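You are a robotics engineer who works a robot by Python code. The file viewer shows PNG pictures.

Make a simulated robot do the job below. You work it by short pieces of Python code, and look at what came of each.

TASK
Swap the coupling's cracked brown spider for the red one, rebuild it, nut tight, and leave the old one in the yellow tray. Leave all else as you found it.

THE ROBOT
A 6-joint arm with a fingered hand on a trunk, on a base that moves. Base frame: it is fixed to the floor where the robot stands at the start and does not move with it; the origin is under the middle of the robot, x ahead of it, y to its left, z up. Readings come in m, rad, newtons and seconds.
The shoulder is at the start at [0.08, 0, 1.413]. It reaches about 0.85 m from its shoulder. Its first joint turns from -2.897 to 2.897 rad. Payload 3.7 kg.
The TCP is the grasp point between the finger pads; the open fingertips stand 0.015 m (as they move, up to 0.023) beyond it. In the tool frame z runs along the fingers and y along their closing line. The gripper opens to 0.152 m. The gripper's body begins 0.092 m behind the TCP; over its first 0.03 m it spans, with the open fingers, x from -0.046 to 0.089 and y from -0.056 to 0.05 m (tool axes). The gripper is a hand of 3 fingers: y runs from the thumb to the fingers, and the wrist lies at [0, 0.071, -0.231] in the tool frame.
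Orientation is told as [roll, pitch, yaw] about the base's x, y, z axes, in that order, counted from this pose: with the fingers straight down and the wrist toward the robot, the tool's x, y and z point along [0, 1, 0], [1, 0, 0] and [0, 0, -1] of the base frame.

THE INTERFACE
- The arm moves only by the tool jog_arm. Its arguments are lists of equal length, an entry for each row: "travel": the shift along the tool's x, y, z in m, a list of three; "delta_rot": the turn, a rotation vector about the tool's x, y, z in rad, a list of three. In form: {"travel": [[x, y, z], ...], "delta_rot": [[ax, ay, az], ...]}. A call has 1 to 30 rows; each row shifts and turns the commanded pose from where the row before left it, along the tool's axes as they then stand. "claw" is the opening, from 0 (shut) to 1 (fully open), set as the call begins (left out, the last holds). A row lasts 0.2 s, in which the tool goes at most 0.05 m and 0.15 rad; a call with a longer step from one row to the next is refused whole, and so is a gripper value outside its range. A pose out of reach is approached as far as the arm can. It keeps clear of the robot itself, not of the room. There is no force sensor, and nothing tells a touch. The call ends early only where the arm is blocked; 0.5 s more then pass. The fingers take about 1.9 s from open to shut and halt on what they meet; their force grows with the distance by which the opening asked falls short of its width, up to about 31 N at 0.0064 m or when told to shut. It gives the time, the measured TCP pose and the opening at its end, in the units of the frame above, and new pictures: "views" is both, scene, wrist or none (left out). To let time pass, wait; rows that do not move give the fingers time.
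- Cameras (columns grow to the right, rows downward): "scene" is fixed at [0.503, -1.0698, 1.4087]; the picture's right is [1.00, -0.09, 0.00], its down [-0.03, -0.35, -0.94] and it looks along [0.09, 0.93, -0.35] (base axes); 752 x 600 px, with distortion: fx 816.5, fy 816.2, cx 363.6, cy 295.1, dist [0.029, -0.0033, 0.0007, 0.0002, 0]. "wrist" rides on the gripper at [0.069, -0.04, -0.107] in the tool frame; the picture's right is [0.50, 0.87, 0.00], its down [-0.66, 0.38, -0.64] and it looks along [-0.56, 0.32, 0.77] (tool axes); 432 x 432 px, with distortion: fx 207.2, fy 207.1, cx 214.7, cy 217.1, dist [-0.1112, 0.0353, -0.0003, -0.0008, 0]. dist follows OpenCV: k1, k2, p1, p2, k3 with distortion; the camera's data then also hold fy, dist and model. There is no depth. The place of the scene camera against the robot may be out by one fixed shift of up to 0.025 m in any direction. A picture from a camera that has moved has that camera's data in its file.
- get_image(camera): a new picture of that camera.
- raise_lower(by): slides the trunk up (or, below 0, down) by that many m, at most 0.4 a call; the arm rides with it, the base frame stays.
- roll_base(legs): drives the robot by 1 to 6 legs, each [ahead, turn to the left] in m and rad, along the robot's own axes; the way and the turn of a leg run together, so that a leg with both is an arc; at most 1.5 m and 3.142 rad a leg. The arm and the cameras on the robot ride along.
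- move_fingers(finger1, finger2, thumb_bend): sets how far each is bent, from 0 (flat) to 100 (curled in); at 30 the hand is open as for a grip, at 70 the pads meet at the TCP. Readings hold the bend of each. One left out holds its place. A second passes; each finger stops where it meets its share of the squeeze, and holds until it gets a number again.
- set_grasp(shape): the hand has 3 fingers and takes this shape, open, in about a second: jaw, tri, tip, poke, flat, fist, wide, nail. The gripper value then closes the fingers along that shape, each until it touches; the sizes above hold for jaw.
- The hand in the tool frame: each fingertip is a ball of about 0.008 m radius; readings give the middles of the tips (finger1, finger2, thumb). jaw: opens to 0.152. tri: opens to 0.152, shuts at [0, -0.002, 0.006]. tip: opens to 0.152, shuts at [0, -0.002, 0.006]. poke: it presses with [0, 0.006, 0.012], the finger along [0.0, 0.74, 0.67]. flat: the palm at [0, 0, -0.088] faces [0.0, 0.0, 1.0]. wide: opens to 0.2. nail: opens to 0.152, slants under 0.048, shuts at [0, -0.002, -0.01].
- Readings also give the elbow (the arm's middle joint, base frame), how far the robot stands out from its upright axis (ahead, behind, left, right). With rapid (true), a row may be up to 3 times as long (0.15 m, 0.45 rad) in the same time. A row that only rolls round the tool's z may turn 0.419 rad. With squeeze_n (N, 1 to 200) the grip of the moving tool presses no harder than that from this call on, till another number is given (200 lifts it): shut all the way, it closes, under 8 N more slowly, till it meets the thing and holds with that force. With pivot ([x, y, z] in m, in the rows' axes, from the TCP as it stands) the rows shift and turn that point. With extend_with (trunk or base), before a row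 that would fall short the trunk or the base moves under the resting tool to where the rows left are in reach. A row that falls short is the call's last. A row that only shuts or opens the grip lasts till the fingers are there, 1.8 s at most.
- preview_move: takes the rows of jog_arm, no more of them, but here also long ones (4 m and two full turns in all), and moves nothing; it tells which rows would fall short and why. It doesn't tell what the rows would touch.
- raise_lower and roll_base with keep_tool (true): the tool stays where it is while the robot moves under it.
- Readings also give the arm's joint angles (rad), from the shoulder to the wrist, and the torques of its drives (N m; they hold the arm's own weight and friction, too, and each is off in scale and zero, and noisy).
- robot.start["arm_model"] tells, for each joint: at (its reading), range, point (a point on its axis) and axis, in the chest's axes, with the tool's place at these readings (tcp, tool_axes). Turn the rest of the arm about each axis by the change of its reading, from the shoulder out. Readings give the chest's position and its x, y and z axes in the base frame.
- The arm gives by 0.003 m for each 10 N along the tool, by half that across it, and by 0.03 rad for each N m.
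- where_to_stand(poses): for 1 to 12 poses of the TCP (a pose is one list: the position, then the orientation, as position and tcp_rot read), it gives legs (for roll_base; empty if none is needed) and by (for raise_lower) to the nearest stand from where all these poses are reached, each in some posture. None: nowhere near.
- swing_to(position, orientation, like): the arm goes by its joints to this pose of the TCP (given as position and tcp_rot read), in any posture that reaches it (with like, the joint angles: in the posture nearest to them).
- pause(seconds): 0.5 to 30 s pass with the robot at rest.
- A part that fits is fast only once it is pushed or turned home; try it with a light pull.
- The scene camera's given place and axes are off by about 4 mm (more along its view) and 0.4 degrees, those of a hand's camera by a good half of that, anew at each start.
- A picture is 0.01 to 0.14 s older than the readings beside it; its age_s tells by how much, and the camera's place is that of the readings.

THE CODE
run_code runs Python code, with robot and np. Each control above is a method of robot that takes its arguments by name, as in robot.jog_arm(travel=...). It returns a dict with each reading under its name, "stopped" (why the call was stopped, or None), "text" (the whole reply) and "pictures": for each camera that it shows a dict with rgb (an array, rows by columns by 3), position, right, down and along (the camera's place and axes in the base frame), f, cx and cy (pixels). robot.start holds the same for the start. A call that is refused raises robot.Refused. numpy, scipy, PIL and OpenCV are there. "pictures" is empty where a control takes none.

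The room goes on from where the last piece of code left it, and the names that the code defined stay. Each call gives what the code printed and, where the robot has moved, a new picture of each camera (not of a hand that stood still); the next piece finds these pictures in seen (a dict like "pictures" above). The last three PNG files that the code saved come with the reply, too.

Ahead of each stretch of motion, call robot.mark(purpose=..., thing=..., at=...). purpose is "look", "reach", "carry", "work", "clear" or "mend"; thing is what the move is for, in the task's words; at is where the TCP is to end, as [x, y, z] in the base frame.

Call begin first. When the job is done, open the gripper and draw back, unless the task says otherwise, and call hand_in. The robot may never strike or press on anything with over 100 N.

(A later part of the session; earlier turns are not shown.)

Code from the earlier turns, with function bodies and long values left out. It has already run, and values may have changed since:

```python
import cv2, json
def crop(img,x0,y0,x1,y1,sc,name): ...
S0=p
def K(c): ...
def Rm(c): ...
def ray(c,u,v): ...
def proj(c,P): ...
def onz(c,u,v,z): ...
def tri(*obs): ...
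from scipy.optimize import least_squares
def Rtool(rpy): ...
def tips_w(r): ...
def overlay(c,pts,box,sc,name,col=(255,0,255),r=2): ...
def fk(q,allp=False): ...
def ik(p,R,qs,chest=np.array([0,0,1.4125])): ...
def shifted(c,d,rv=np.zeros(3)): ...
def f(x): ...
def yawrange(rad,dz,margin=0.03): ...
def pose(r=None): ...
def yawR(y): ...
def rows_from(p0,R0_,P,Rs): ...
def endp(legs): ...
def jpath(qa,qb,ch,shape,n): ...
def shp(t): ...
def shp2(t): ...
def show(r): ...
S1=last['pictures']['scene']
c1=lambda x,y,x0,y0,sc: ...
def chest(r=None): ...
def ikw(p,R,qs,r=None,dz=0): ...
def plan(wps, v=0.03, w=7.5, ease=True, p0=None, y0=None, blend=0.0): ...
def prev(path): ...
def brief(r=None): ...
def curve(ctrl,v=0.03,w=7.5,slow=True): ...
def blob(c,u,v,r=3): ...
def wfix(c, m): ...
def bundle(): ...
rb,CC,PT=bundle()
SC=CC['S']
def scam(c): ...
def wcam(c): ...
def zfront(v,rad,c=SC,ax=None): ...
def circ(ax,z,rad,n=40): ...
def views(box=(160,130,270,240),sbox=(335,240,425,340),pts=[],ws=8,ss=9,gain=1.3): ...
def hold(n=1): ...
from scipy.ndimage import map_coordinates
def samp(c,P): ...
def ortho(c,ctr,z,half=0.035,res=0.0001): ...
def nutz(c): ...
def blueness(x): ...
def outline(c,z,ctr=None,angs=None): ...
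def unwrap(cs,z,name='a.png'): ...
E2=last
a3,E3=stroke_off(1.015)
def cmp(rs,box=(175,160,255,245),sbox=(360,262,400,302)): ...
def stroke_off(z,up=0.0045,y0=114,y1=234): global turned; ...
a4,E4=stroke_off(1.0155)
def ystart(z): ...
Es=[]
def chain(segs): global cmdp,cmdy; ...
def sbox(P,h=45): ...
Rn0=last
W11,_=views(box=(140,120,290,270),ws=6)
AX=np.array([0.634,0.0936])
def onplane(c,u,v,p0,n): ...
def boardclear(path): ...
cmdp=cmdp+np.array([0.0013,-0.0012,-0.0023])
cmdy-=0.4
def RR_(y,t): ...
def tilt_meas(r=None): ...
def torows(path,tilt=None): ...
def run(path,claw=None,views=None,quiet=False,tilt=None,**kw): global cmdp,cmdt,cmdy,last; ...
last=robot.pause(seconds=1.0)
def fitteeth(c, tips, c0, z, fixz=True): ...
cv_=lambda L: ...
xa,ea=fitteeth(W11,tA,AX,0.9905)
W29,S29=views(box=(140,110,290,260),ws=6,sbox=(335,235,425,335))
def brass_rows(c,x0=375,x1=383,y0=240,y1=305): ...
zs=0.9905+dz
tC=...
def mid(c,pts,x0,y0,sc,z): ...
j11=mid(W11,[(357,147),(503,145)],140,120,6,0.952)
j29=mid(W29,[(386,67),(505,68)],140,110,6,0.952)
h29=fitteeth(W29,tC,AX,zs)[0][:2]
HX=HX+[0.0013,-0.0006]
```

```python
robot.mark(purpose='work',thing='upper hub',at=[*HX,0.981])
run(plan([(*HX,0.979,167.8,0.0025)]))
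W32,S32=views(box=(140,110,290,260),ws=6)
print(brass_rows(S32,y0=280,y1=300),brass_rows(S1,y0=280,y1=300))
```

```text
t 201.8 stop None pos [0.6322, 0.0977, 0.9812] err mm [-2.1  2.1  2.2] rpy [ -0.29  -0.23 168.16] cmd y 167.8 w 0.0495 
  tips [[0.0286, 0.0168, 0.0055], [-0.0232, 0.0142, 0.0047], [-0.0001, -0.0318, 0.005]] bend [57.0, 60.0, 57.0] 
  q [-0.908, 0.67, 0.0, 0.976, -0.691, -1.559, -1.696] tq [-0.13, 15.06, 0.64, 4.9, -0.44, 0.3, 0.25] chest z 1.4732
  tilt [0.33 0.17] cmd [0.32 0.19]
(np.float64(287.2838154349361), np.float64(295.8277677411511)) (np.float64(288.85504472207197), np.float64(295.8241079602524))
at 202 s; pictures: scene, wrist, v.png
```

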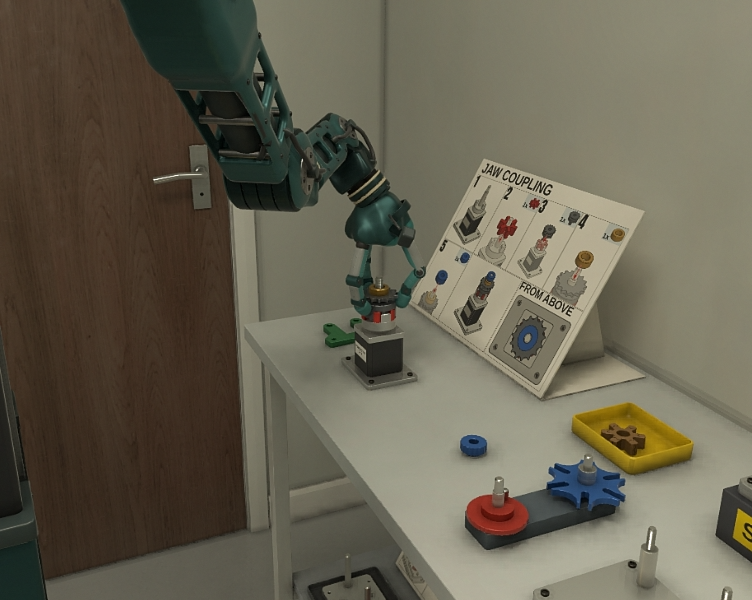

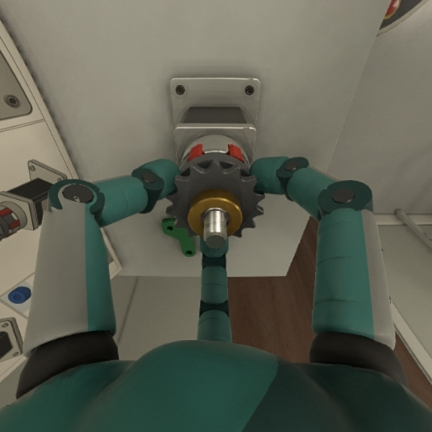

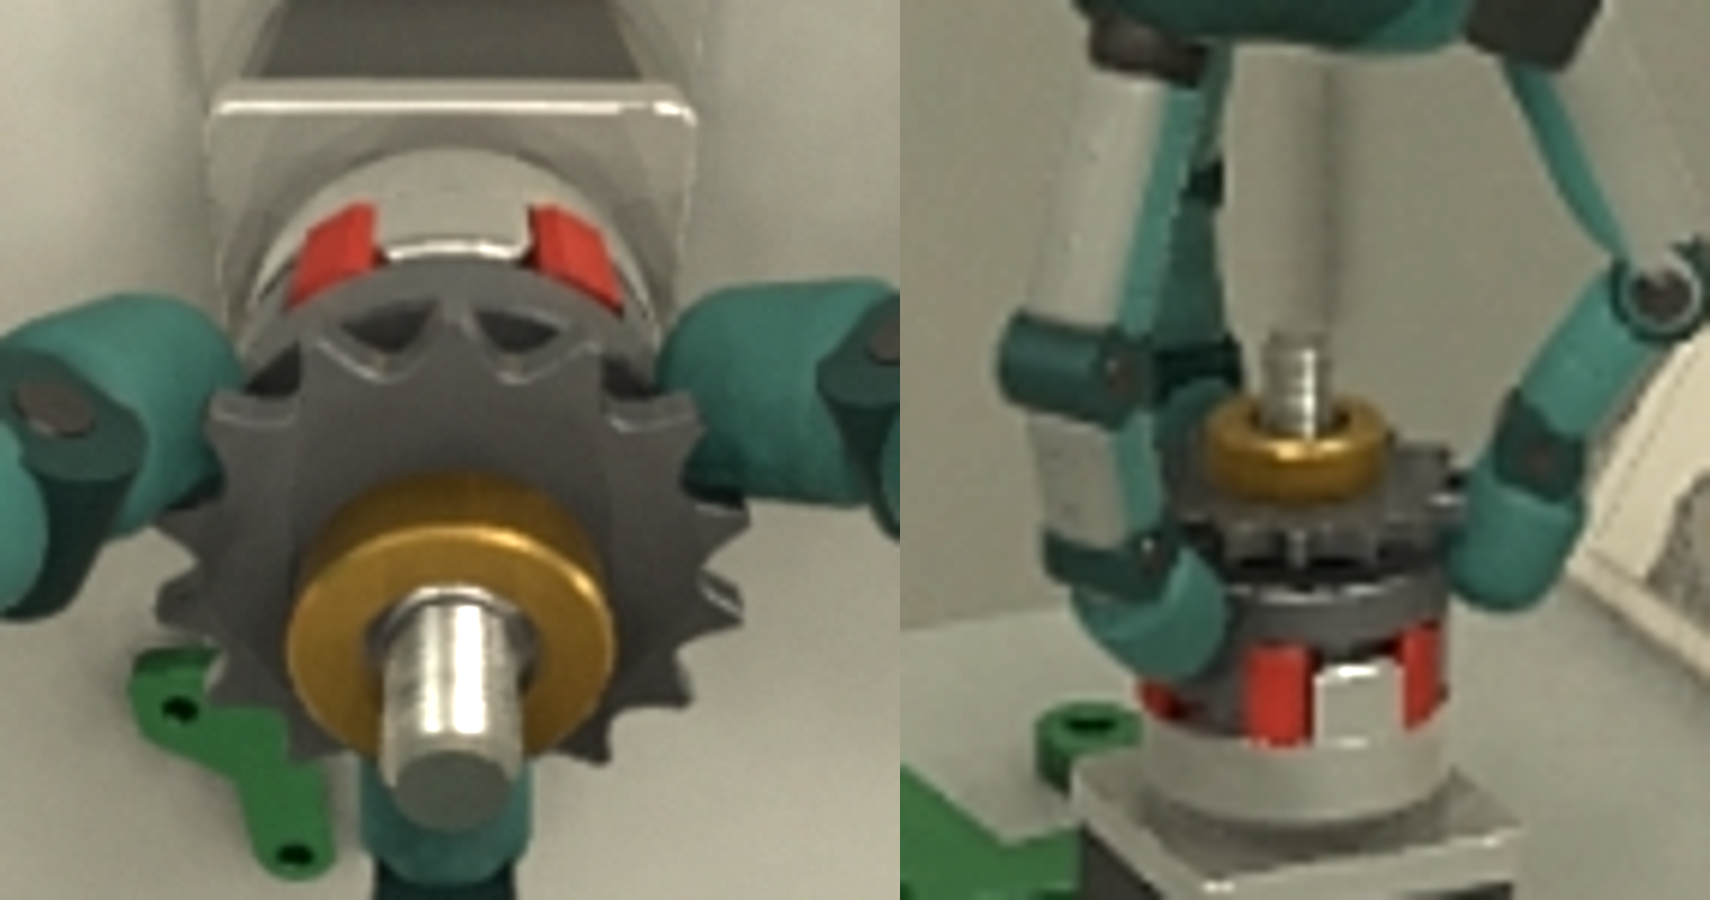

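```python
cmdp=cmdp+np.array([-0.0014,0.001,0]);cmdy+=0.3
Wn0=wcam(Rn0['pictures']['wrist']);NP=onz(Wn0,*c1(417,514,160,140,8),0.8755)[:2];print(NP)
robot.mark(purpose='clear',thing='upper hub',at=[*AX,1.04])
h1=cmdp[:2].copy()
run(plan([(*h1,0.981,168.1)]).repeat(3,0),claw=0.47,quiet=True)
robot.mark(purpose='reach',thing='blue nut',at=[*NP,0.8745])
run(plan([(*h1,1.035,168.1)],v=0.02),quiet=True) if False else None
path=chain([([(*h1,1.033,168.1)],0.02),([(*h1,1.075,169),(0.69,-0.06,1.06,182),(*NP,1.0,190),(*NP,0.90,190)],0.035,True)])
print(prev(path));run(path,tilt=[0,0])
W33,S33=views(box=(150,120,280,250),ws=7,sbox=sbox([*NP,0.89]),pts=circ(NP,0.8755,.0168))
crop(S33['rgb'],350,270,410,345,12,'a.png')
```

```text
[ 0.7197 -0.1443]
every row is in reach
t 206.1 stop None pos [0.7182, -0.1467, 0.9014] err mm [-1.5 -2.4  1.4] rpy [  0.29  -0.23 190.  ] cmd y 190.0 w 0.0716 
  tips [[0.0381, 0.0222, 0.0056], [-0.0368, 0.0226, 0.0063], [-0.0001, -0.0434, 0.0066]] bend [51.0, 52.0, 51.0] 
  q [-0.375, 0.056, 0.0, 1.641, -0.389, -1.112, -2.522] tq [-0.37, 8.36, 0.94, 5.82, -0.46, 0.44, 0.15] chest z 1.4727
  tilt [-0.32  0.18] cmd [0. 0.]
at 206 s; pictures: scene, wrist, v.png, a.png
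```

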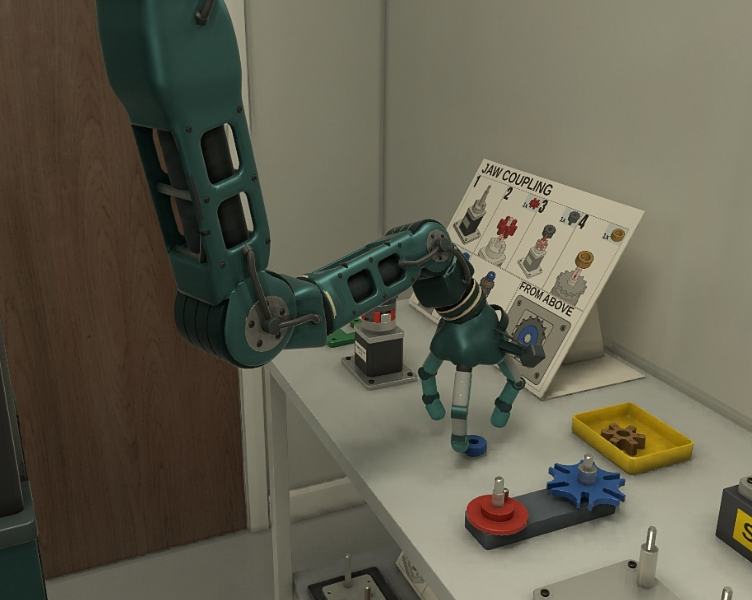

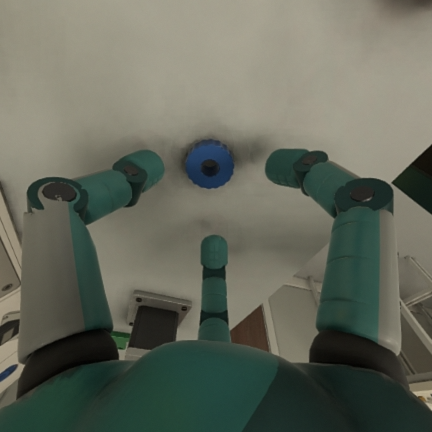

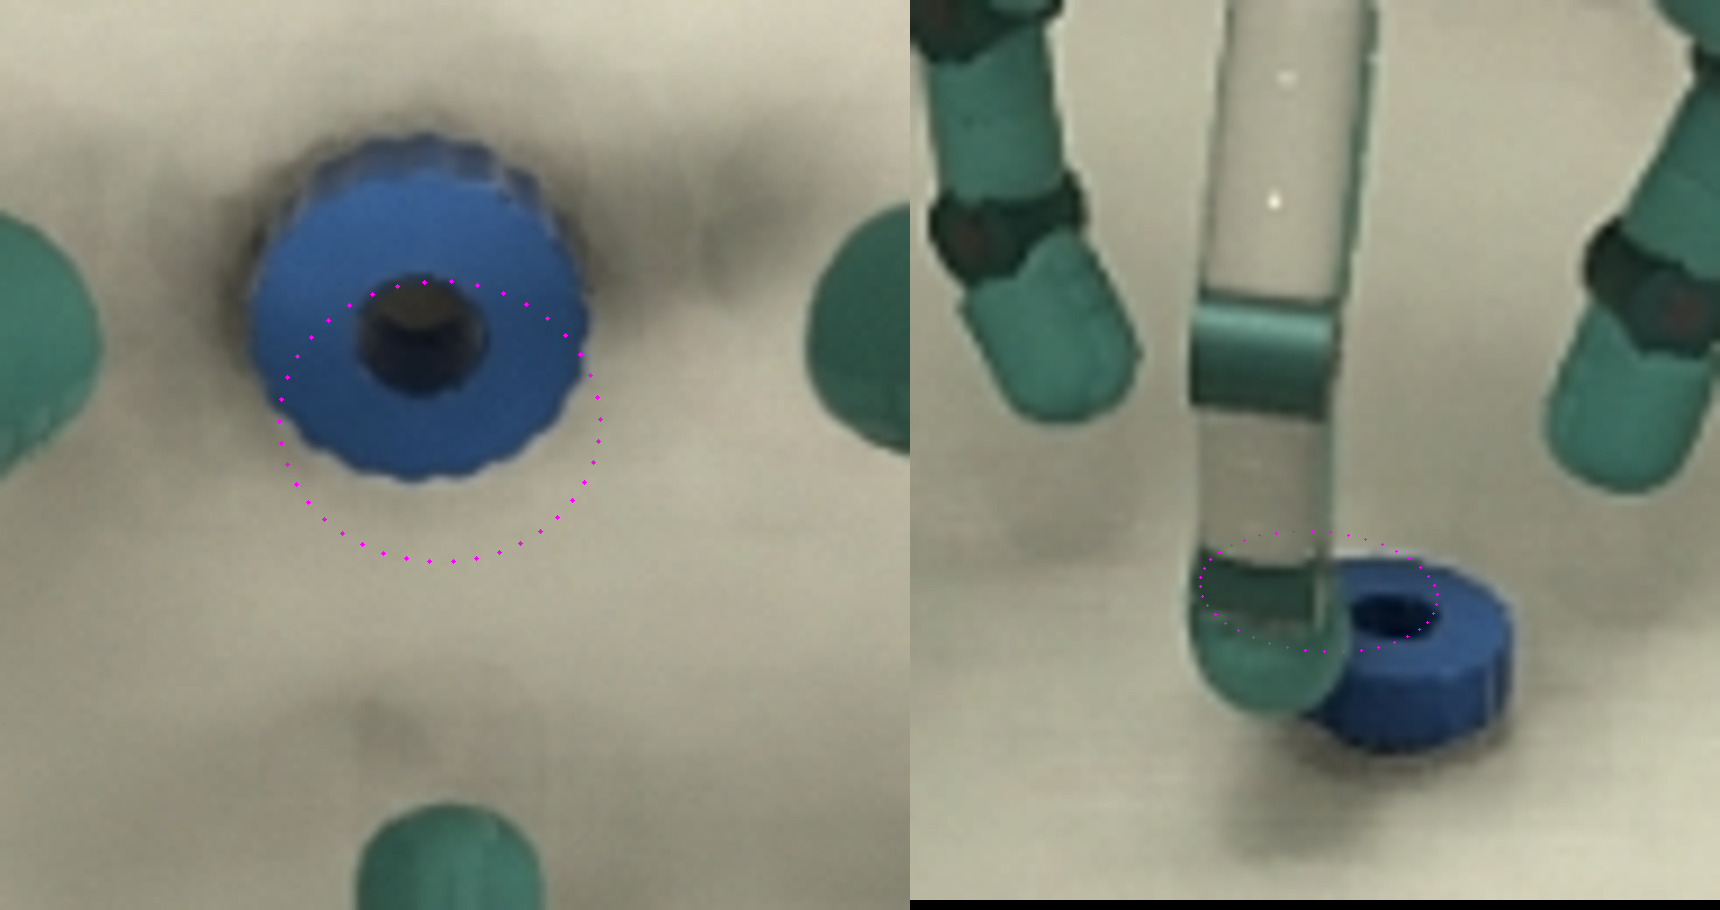

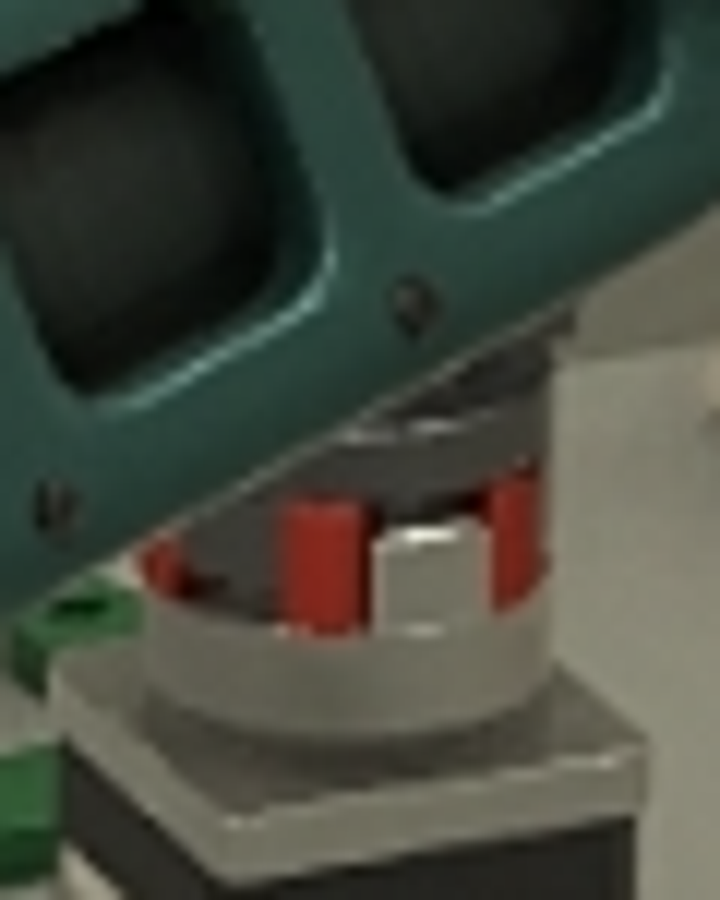

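```python
NP2=onz(W33,*c1(421,335,150,120,7),0.8755)[:2];print(NP2,onz(S33,*c1(1395-910,617,*sbox([*NP,0.89])[:2],9),0.8755))
NG=cmdp[:2]+(NP2-np.array(last['position'][:2]))
run(curve([(*NG,0.893,190),(*NG,0.8745,190)],v=0.007),claw=0.32)
W34,S34=views(box=(160,140,270,250),sbox=sbox([*NP2,0.88]))
```

```text
[ 0.7281 -0.1516] [ 0.729  -0.1526  0.8755]
t 207.6 stop None pos [0.7273, -0.1484, 0.8768] err mm [-2.3  0.8  2.3] rpy [  0.17  -0.11 189.89] cmd y 190.0 w 0.0503 
  tips [[0.0286, 0.0158, 0.0057], [-0.0279, 0.0159, 0.0061], [0.0001, -0.0327, 0.0058]] bend [57.0, 58.0, 56.0] 
  q [-0.346, 0.077, 0.0, 1.517, -0.394, -1.005, -2.505] tq [-0.16, 8.78, 0.8, 4.8, -0.31, 0.22, 0.08] chest z 1.4728
  tilt [-0.19  0.08] cmd [0. 0.]
at 208 s; pictures: scene, wrist, v.png
```

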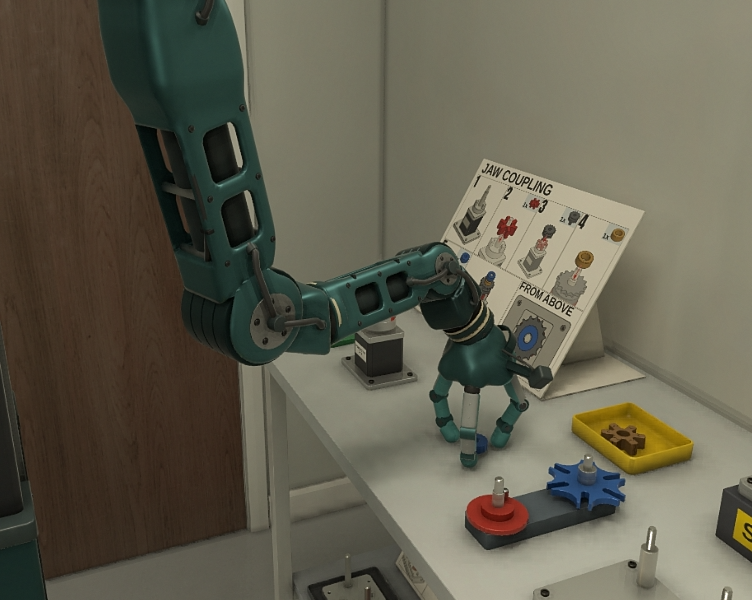

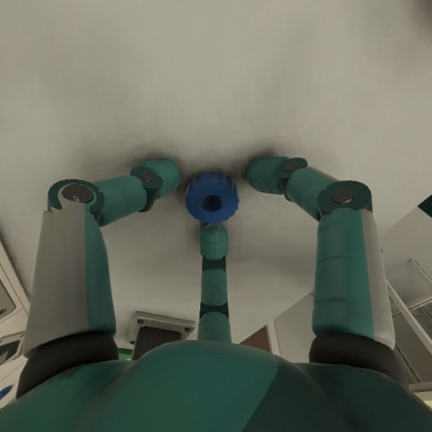

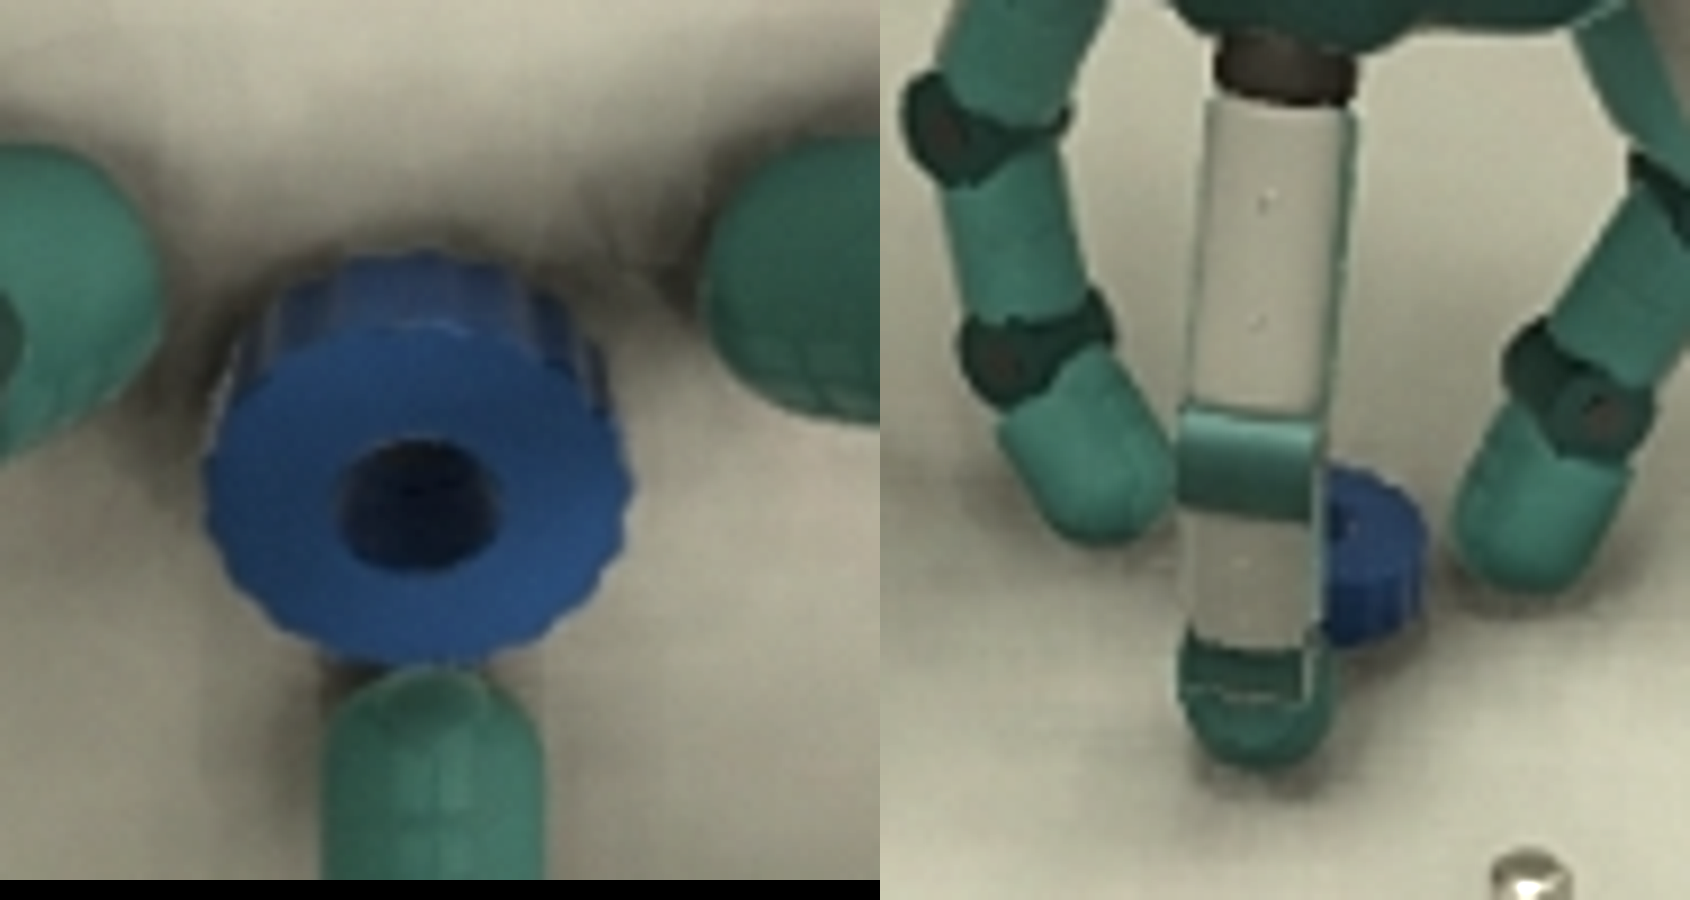

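```python
run(plan([(cmdp[0]+0.0007,cmdp[1]+0.0004,cmdp[2]-0.0015,190)]),claw=0.28,quiet=True)
run(hold(),claw=0,squeeze_n=200)
W35,S35=views(box=(160,140,270,250),sbox=sbox([*NP2,0.88]))
```

```text
t 209.0 stop None pos [0.7282, -0.1491, 0.873] err mm [-2.1 -0.3 -0. ] rpy [  0.17  -0.11 189.89] cmd y 190.0 w 0.0398 
  tips [[0.0183, 0.01, 0.0032], [-0.0169, 0.01, 0.003], [-0.0003, -0.0247, 0.0034]] bend [65.0, 65.0, 60.0] 
  q [-0.346, 0.077, 0.0, 1.51, -0.398, -0.998, -2.503] tq [0.12, 8.93, 0.69, 5.53, -0.36, 0.34, 0.09] chest z 1.4727
  tilt [-0.19  0.08] cmd [0. 0.]
at 209 s; pictures: scene, wrist, v.png
```

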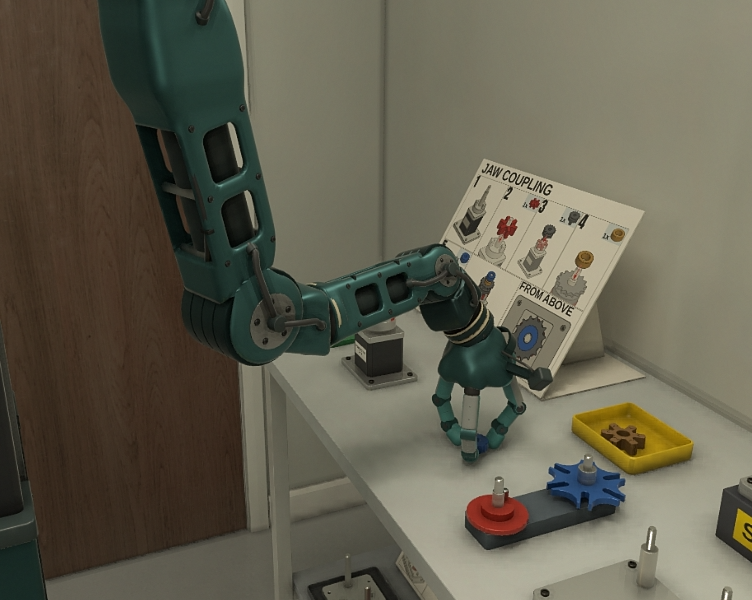

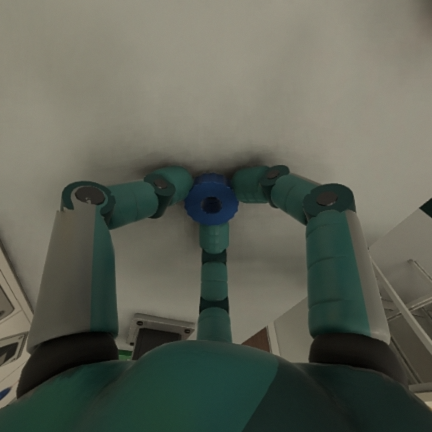

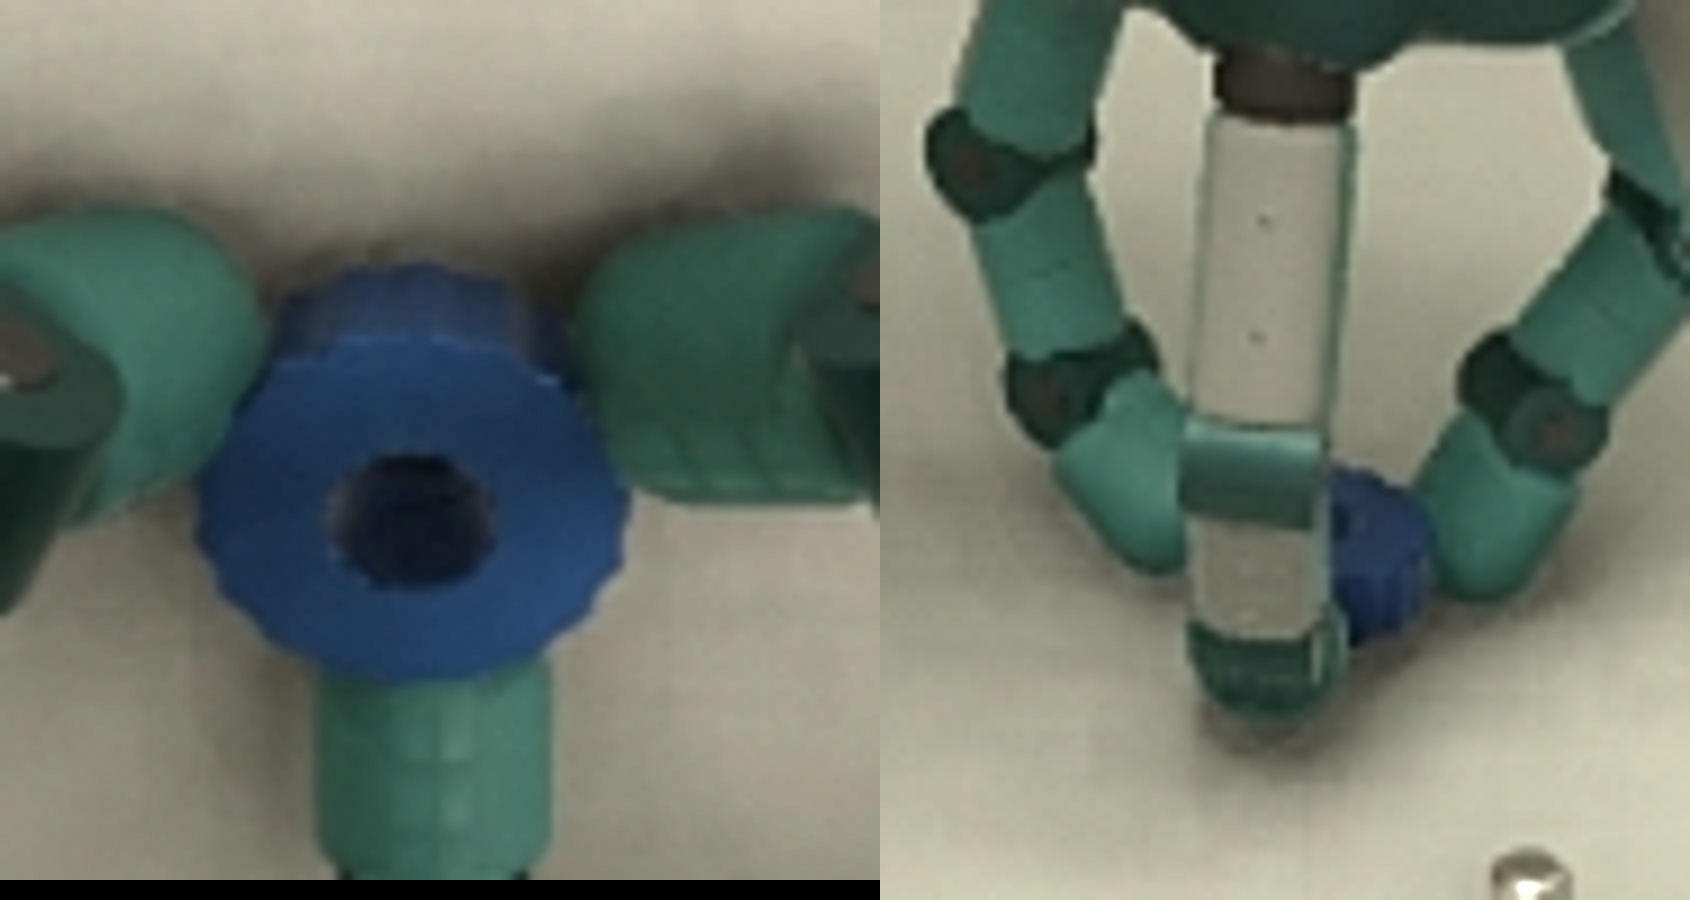

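```python
cmdp=cmdp+np.array([-0.0017,0,0.0006])
NX=np.array([0.6334,0.0914]);n0=cmdp[:2].copy()
robot.mark(purpose='carry',thing='blue nut',at=[*NX,1.02])
path=chain([([(*n0,0.89,190)],0.008),([(*n0,1.03,193),(0.66,0.02,1.08,222),(*NX,1.07,234),(*NX,1.046,234)],0.03),([(*NX,1.035,234)],0.006)])
print(prev(path));run(path)
W36,S36=views(box=(160,130,270,240),pts=circ(AX,1.0165,.005,16))
```

```text
every row is in reach
t 212.9 stop None pos [0.635, 0.0925, 1.0352] err mm [1.6 1.1 0.2] rpy [  0.23  -0.17 233.95] cmd y 234.0 w 0.0395 
  tips [[0.0183, 0.01, 0.0032], [-0.0169, 0.01, 0.003], [-0.0003, -0.0247, 0.0034]] bend [65.0, 65.0, 60.0] 
  q [-0.796, 0.487, 0.0, 1.517, -0.141, -1.321, -2.948] tq [0.32, 13.95, 0.79, 5.69, -0.14, 0.55, 0.08] chest z 1.4727
  tilt [-0.27 -0.08] cmd [0. 0.]
at 213 s; pictures: scene, wrist, v.png
```

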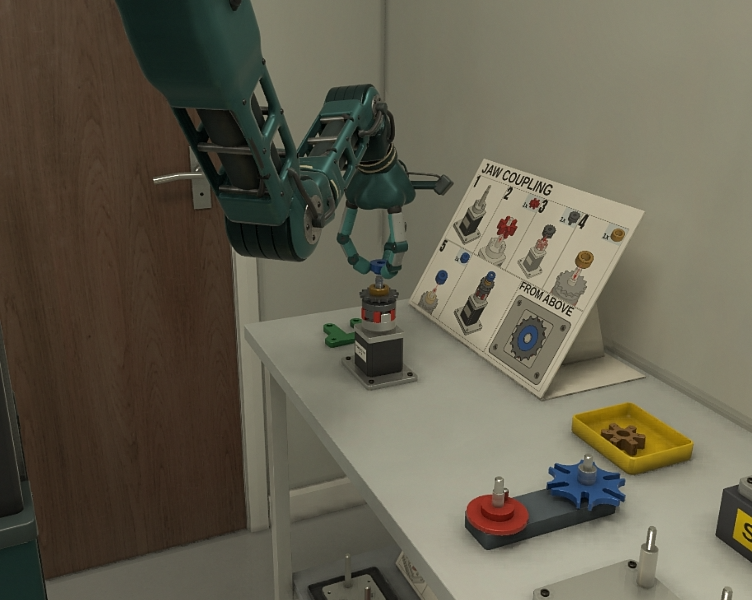

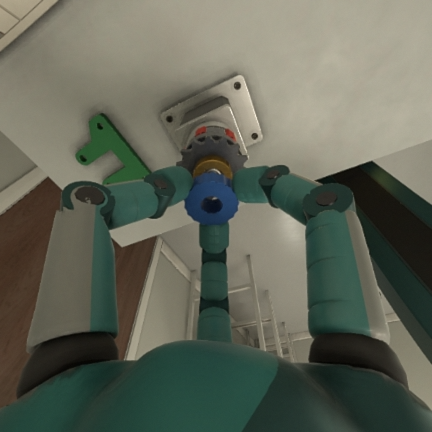

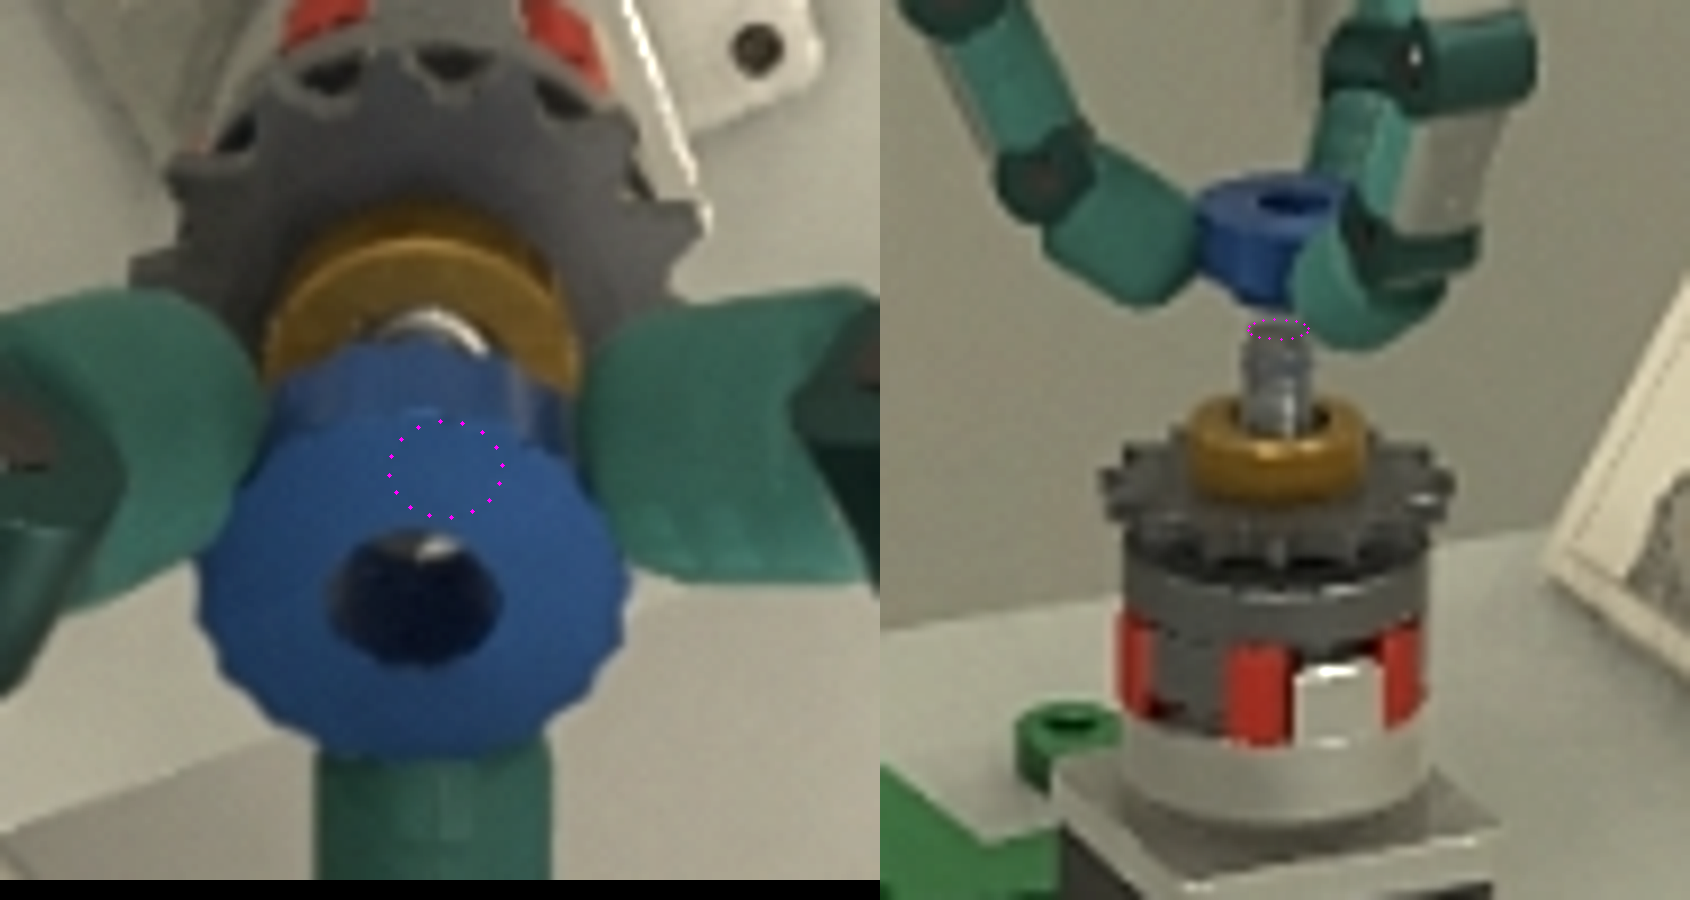

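```python
def screws(c):
    out=[]
    for k in ('scr_nr','scr_fr','scr_nl'):
        u,v=proj(c,PT[k])[0];u,v=blob(c,u,v,4);u,v=blob(c,u,v,3);out.append(onz(c,u,v,0.8697)[:2])
    return np.array(out)
def nutc(c,z):
    # centre of the nut's top from the outline of its dark bore
    p0=np.array(last['position'][:2]);P=onz(c,212.5,205,z)[:2]
    o=ortho(c,P,z,0.011,0.0001).astype(float);g=cv2.GaussianBlur(o[...,2],(0,0),2)
    ring=np.median(np.r_[g[5,90:130],g[-5,90:130],g[90:130,5],g[90:130,-5]])
    ctr=np.array([110.,110.])
    for it in range(3):
        pts=[]
        for a in np.radians(np.arange(0,360,6)):
            rr=np.arange(45,88);x=ctr[0]+rr*np.cos(a);y=ctr[1]+rr*np.sin(a)
            pr=map_coordinates(g,[y,x],order=1,mode='nearest');i=np.argmax(np.diff(pr));pts.append((x[i],y[i]))
        pts=np.array(pts);r=least_squares(lambda x:np.hypot(*(pts-x[:2]).T)-x[2],[*ctr,65],loss='soft_l1');ctr=r.x[:2]
    return P+np.array([ctr[0]-110,110-ctr[1]])*0.0001,r.x[2]*0.0001
def nut_scene(c,y0,y1):
    im=c['rgb'].astype(float)[y0:y1];b=blueness(im).mean(0);i=360+np.argmax(b[360:385]>0.08);return i-(b[i]-0.08)/(b[i]-b[i-1])
for nm,E,z in (('E2',E2,1.0175),('E3',E3,1.018),('E4',E4,1.0185),('E13',Es[0],1.0225)):
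    c=wcam(E['pictures']['wrist']);sc_=screws(c);n_,rr=nutc(c,z);print(nm,(n_-sc_.mean(0))*1000,n_,rr)
zt=1.0283+(zfront(240+173/9,-0.0168)-zfront(240+229/9,-0.0168));print(zt)
n_,rr=nutc(W36,zt);print('now',(n_-screws(W36).mean(0))*1000,n_,rr)
print(nut_scene(S0,278,283),nut_scene(S36,264,269),proj(SC,[[*AX,1.011],[*AX,1.032]]))
```

```text
E2 [-15.753   10.2156] [0.6327 0.0947] 0.006390813010348288
E3 [-15.6998  10.285 ] [0.6321 0.0953] 0.006340832153535258
E4 [-15.7125  10.538 ] [0.632  0.0944] 0.006430372869925113
E13 [-16.3777  10.4689] [0.632  0.0948] 0.006399127245261396
1.0381181310701582
now [-13.2087  11.1203] [0.6357 0.096 ] 0.0065365087610663
367.6599543388608 369.2094223775412 [[378.6536 279.5398]
 [378.7626 266.1639]]
at 213 s; pictures: none, as the robot has not moved
```

```python
NX=NX+[-0.0023,-0.0008]
run(plan([(*NX,1.031,234)],v=0.002))
W37,S37=views(box=(160,130,270,240))
z2=zt+last['position'][2]-1.0352
n_,rr=nutc(W37,zt-0.004);print('now',(n_-screws(W37).mean(0))*1000,n_,rr,nut_scene(S37,267,272))
```

```text
t 214.0 stop None pos [0.632, 0.0922, 1.0301] err mm [ 0.9  1.6 -0.9] rpy [  0.29  -0.06 233.83] cmd y 234.0 w 0.0395 
  tips [[0.0177, 0.0107, 0.003], [-0.0169, 0.01, 0.003], [-0.0003, -0.0247, 0.0034]] bend [65.0, 65.0, 60.0] 
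  q [-0.801, 0.478, 0.0, 1.517, -0.145, -1.311, -2.941] tq [0.11, 14.62, 0.75, 5.53, -0.18, 0.48, 0.07] chest z 1.4727
  tilt [-0.22 -0.2 ] cmd [0. 0.]
now [-16.0386  10.7887] [0.633  0.0952] 0.006549634352781031 367.2754604120971
at 214 s; pictures: scene, wrist, v.png
```

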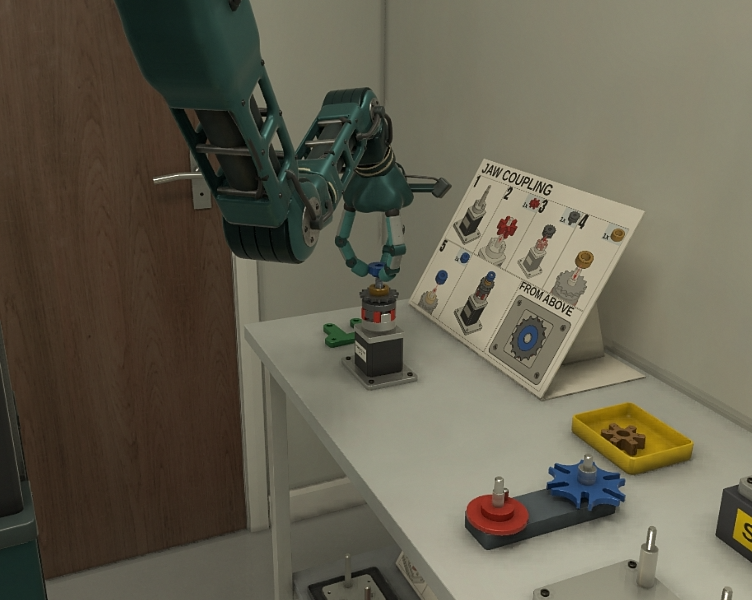

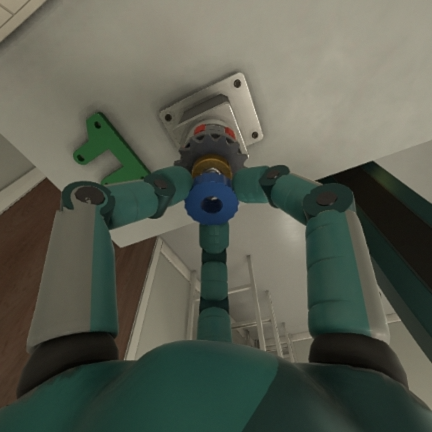

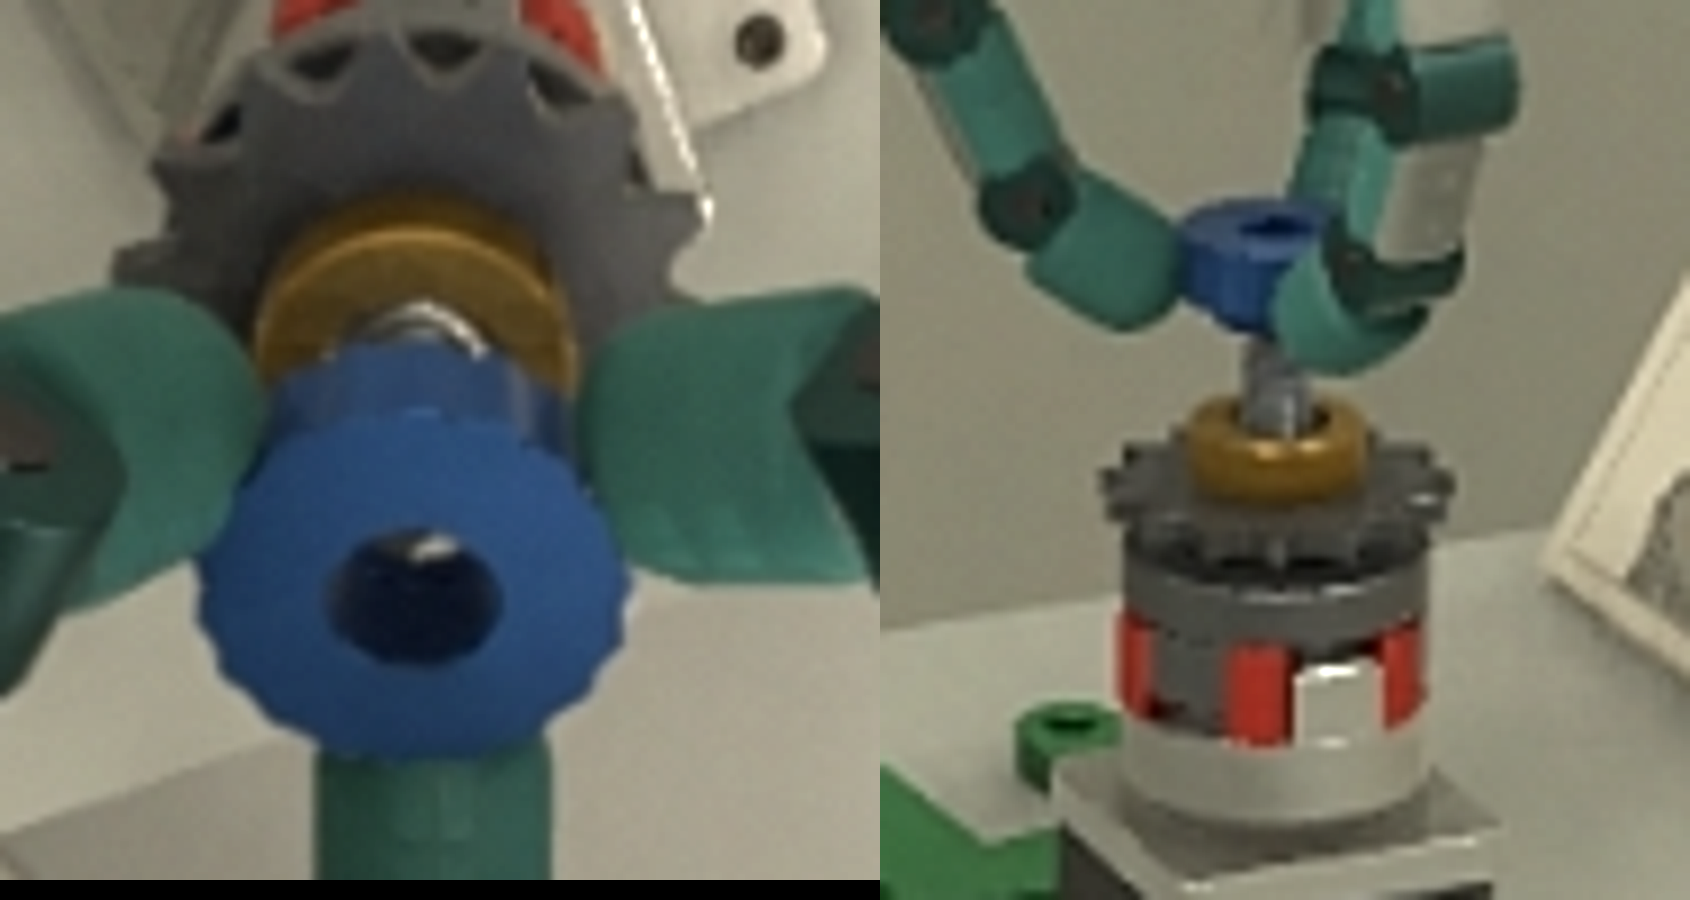

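```python
NX=NX+[0.0003,-0.0003]
run(plan([(*NX,1.0185,234)],v=0.0025))
W38,S38=views(box=(160,140,270,250))
cmp([Es[0],{'pictures':{'wrist':W38,'scene':S38}}],sbox=(360,258,400,298))
```

```text
t 215.7 stop None pos [0.6321, 0.091, 1.0189] err mm [0.7 0.7 0.4] rpy [  0.29   0.06 233.89] cmd y 234.0 w 0.0395 
  tips [[0.0177, 0.0107, 0.003], [-0.0169, 0.01, 0.003], [-0.0003, -0.0247, 0.0034]] bend [65.0, 65.0, 60.0] 
  q [-0.801, 0.469, 0.0, 1.487, -0.147, -1.269, -2.936] tq [0.44, 11.97, 0.93, 4.54, -0.28, 0.23, 0.06] chest z 1.4732
  tilt [-0.12 -0.27] cmd [0. 0.]
at 216 s; pictures: scene, wrist, v.png, a.png
```

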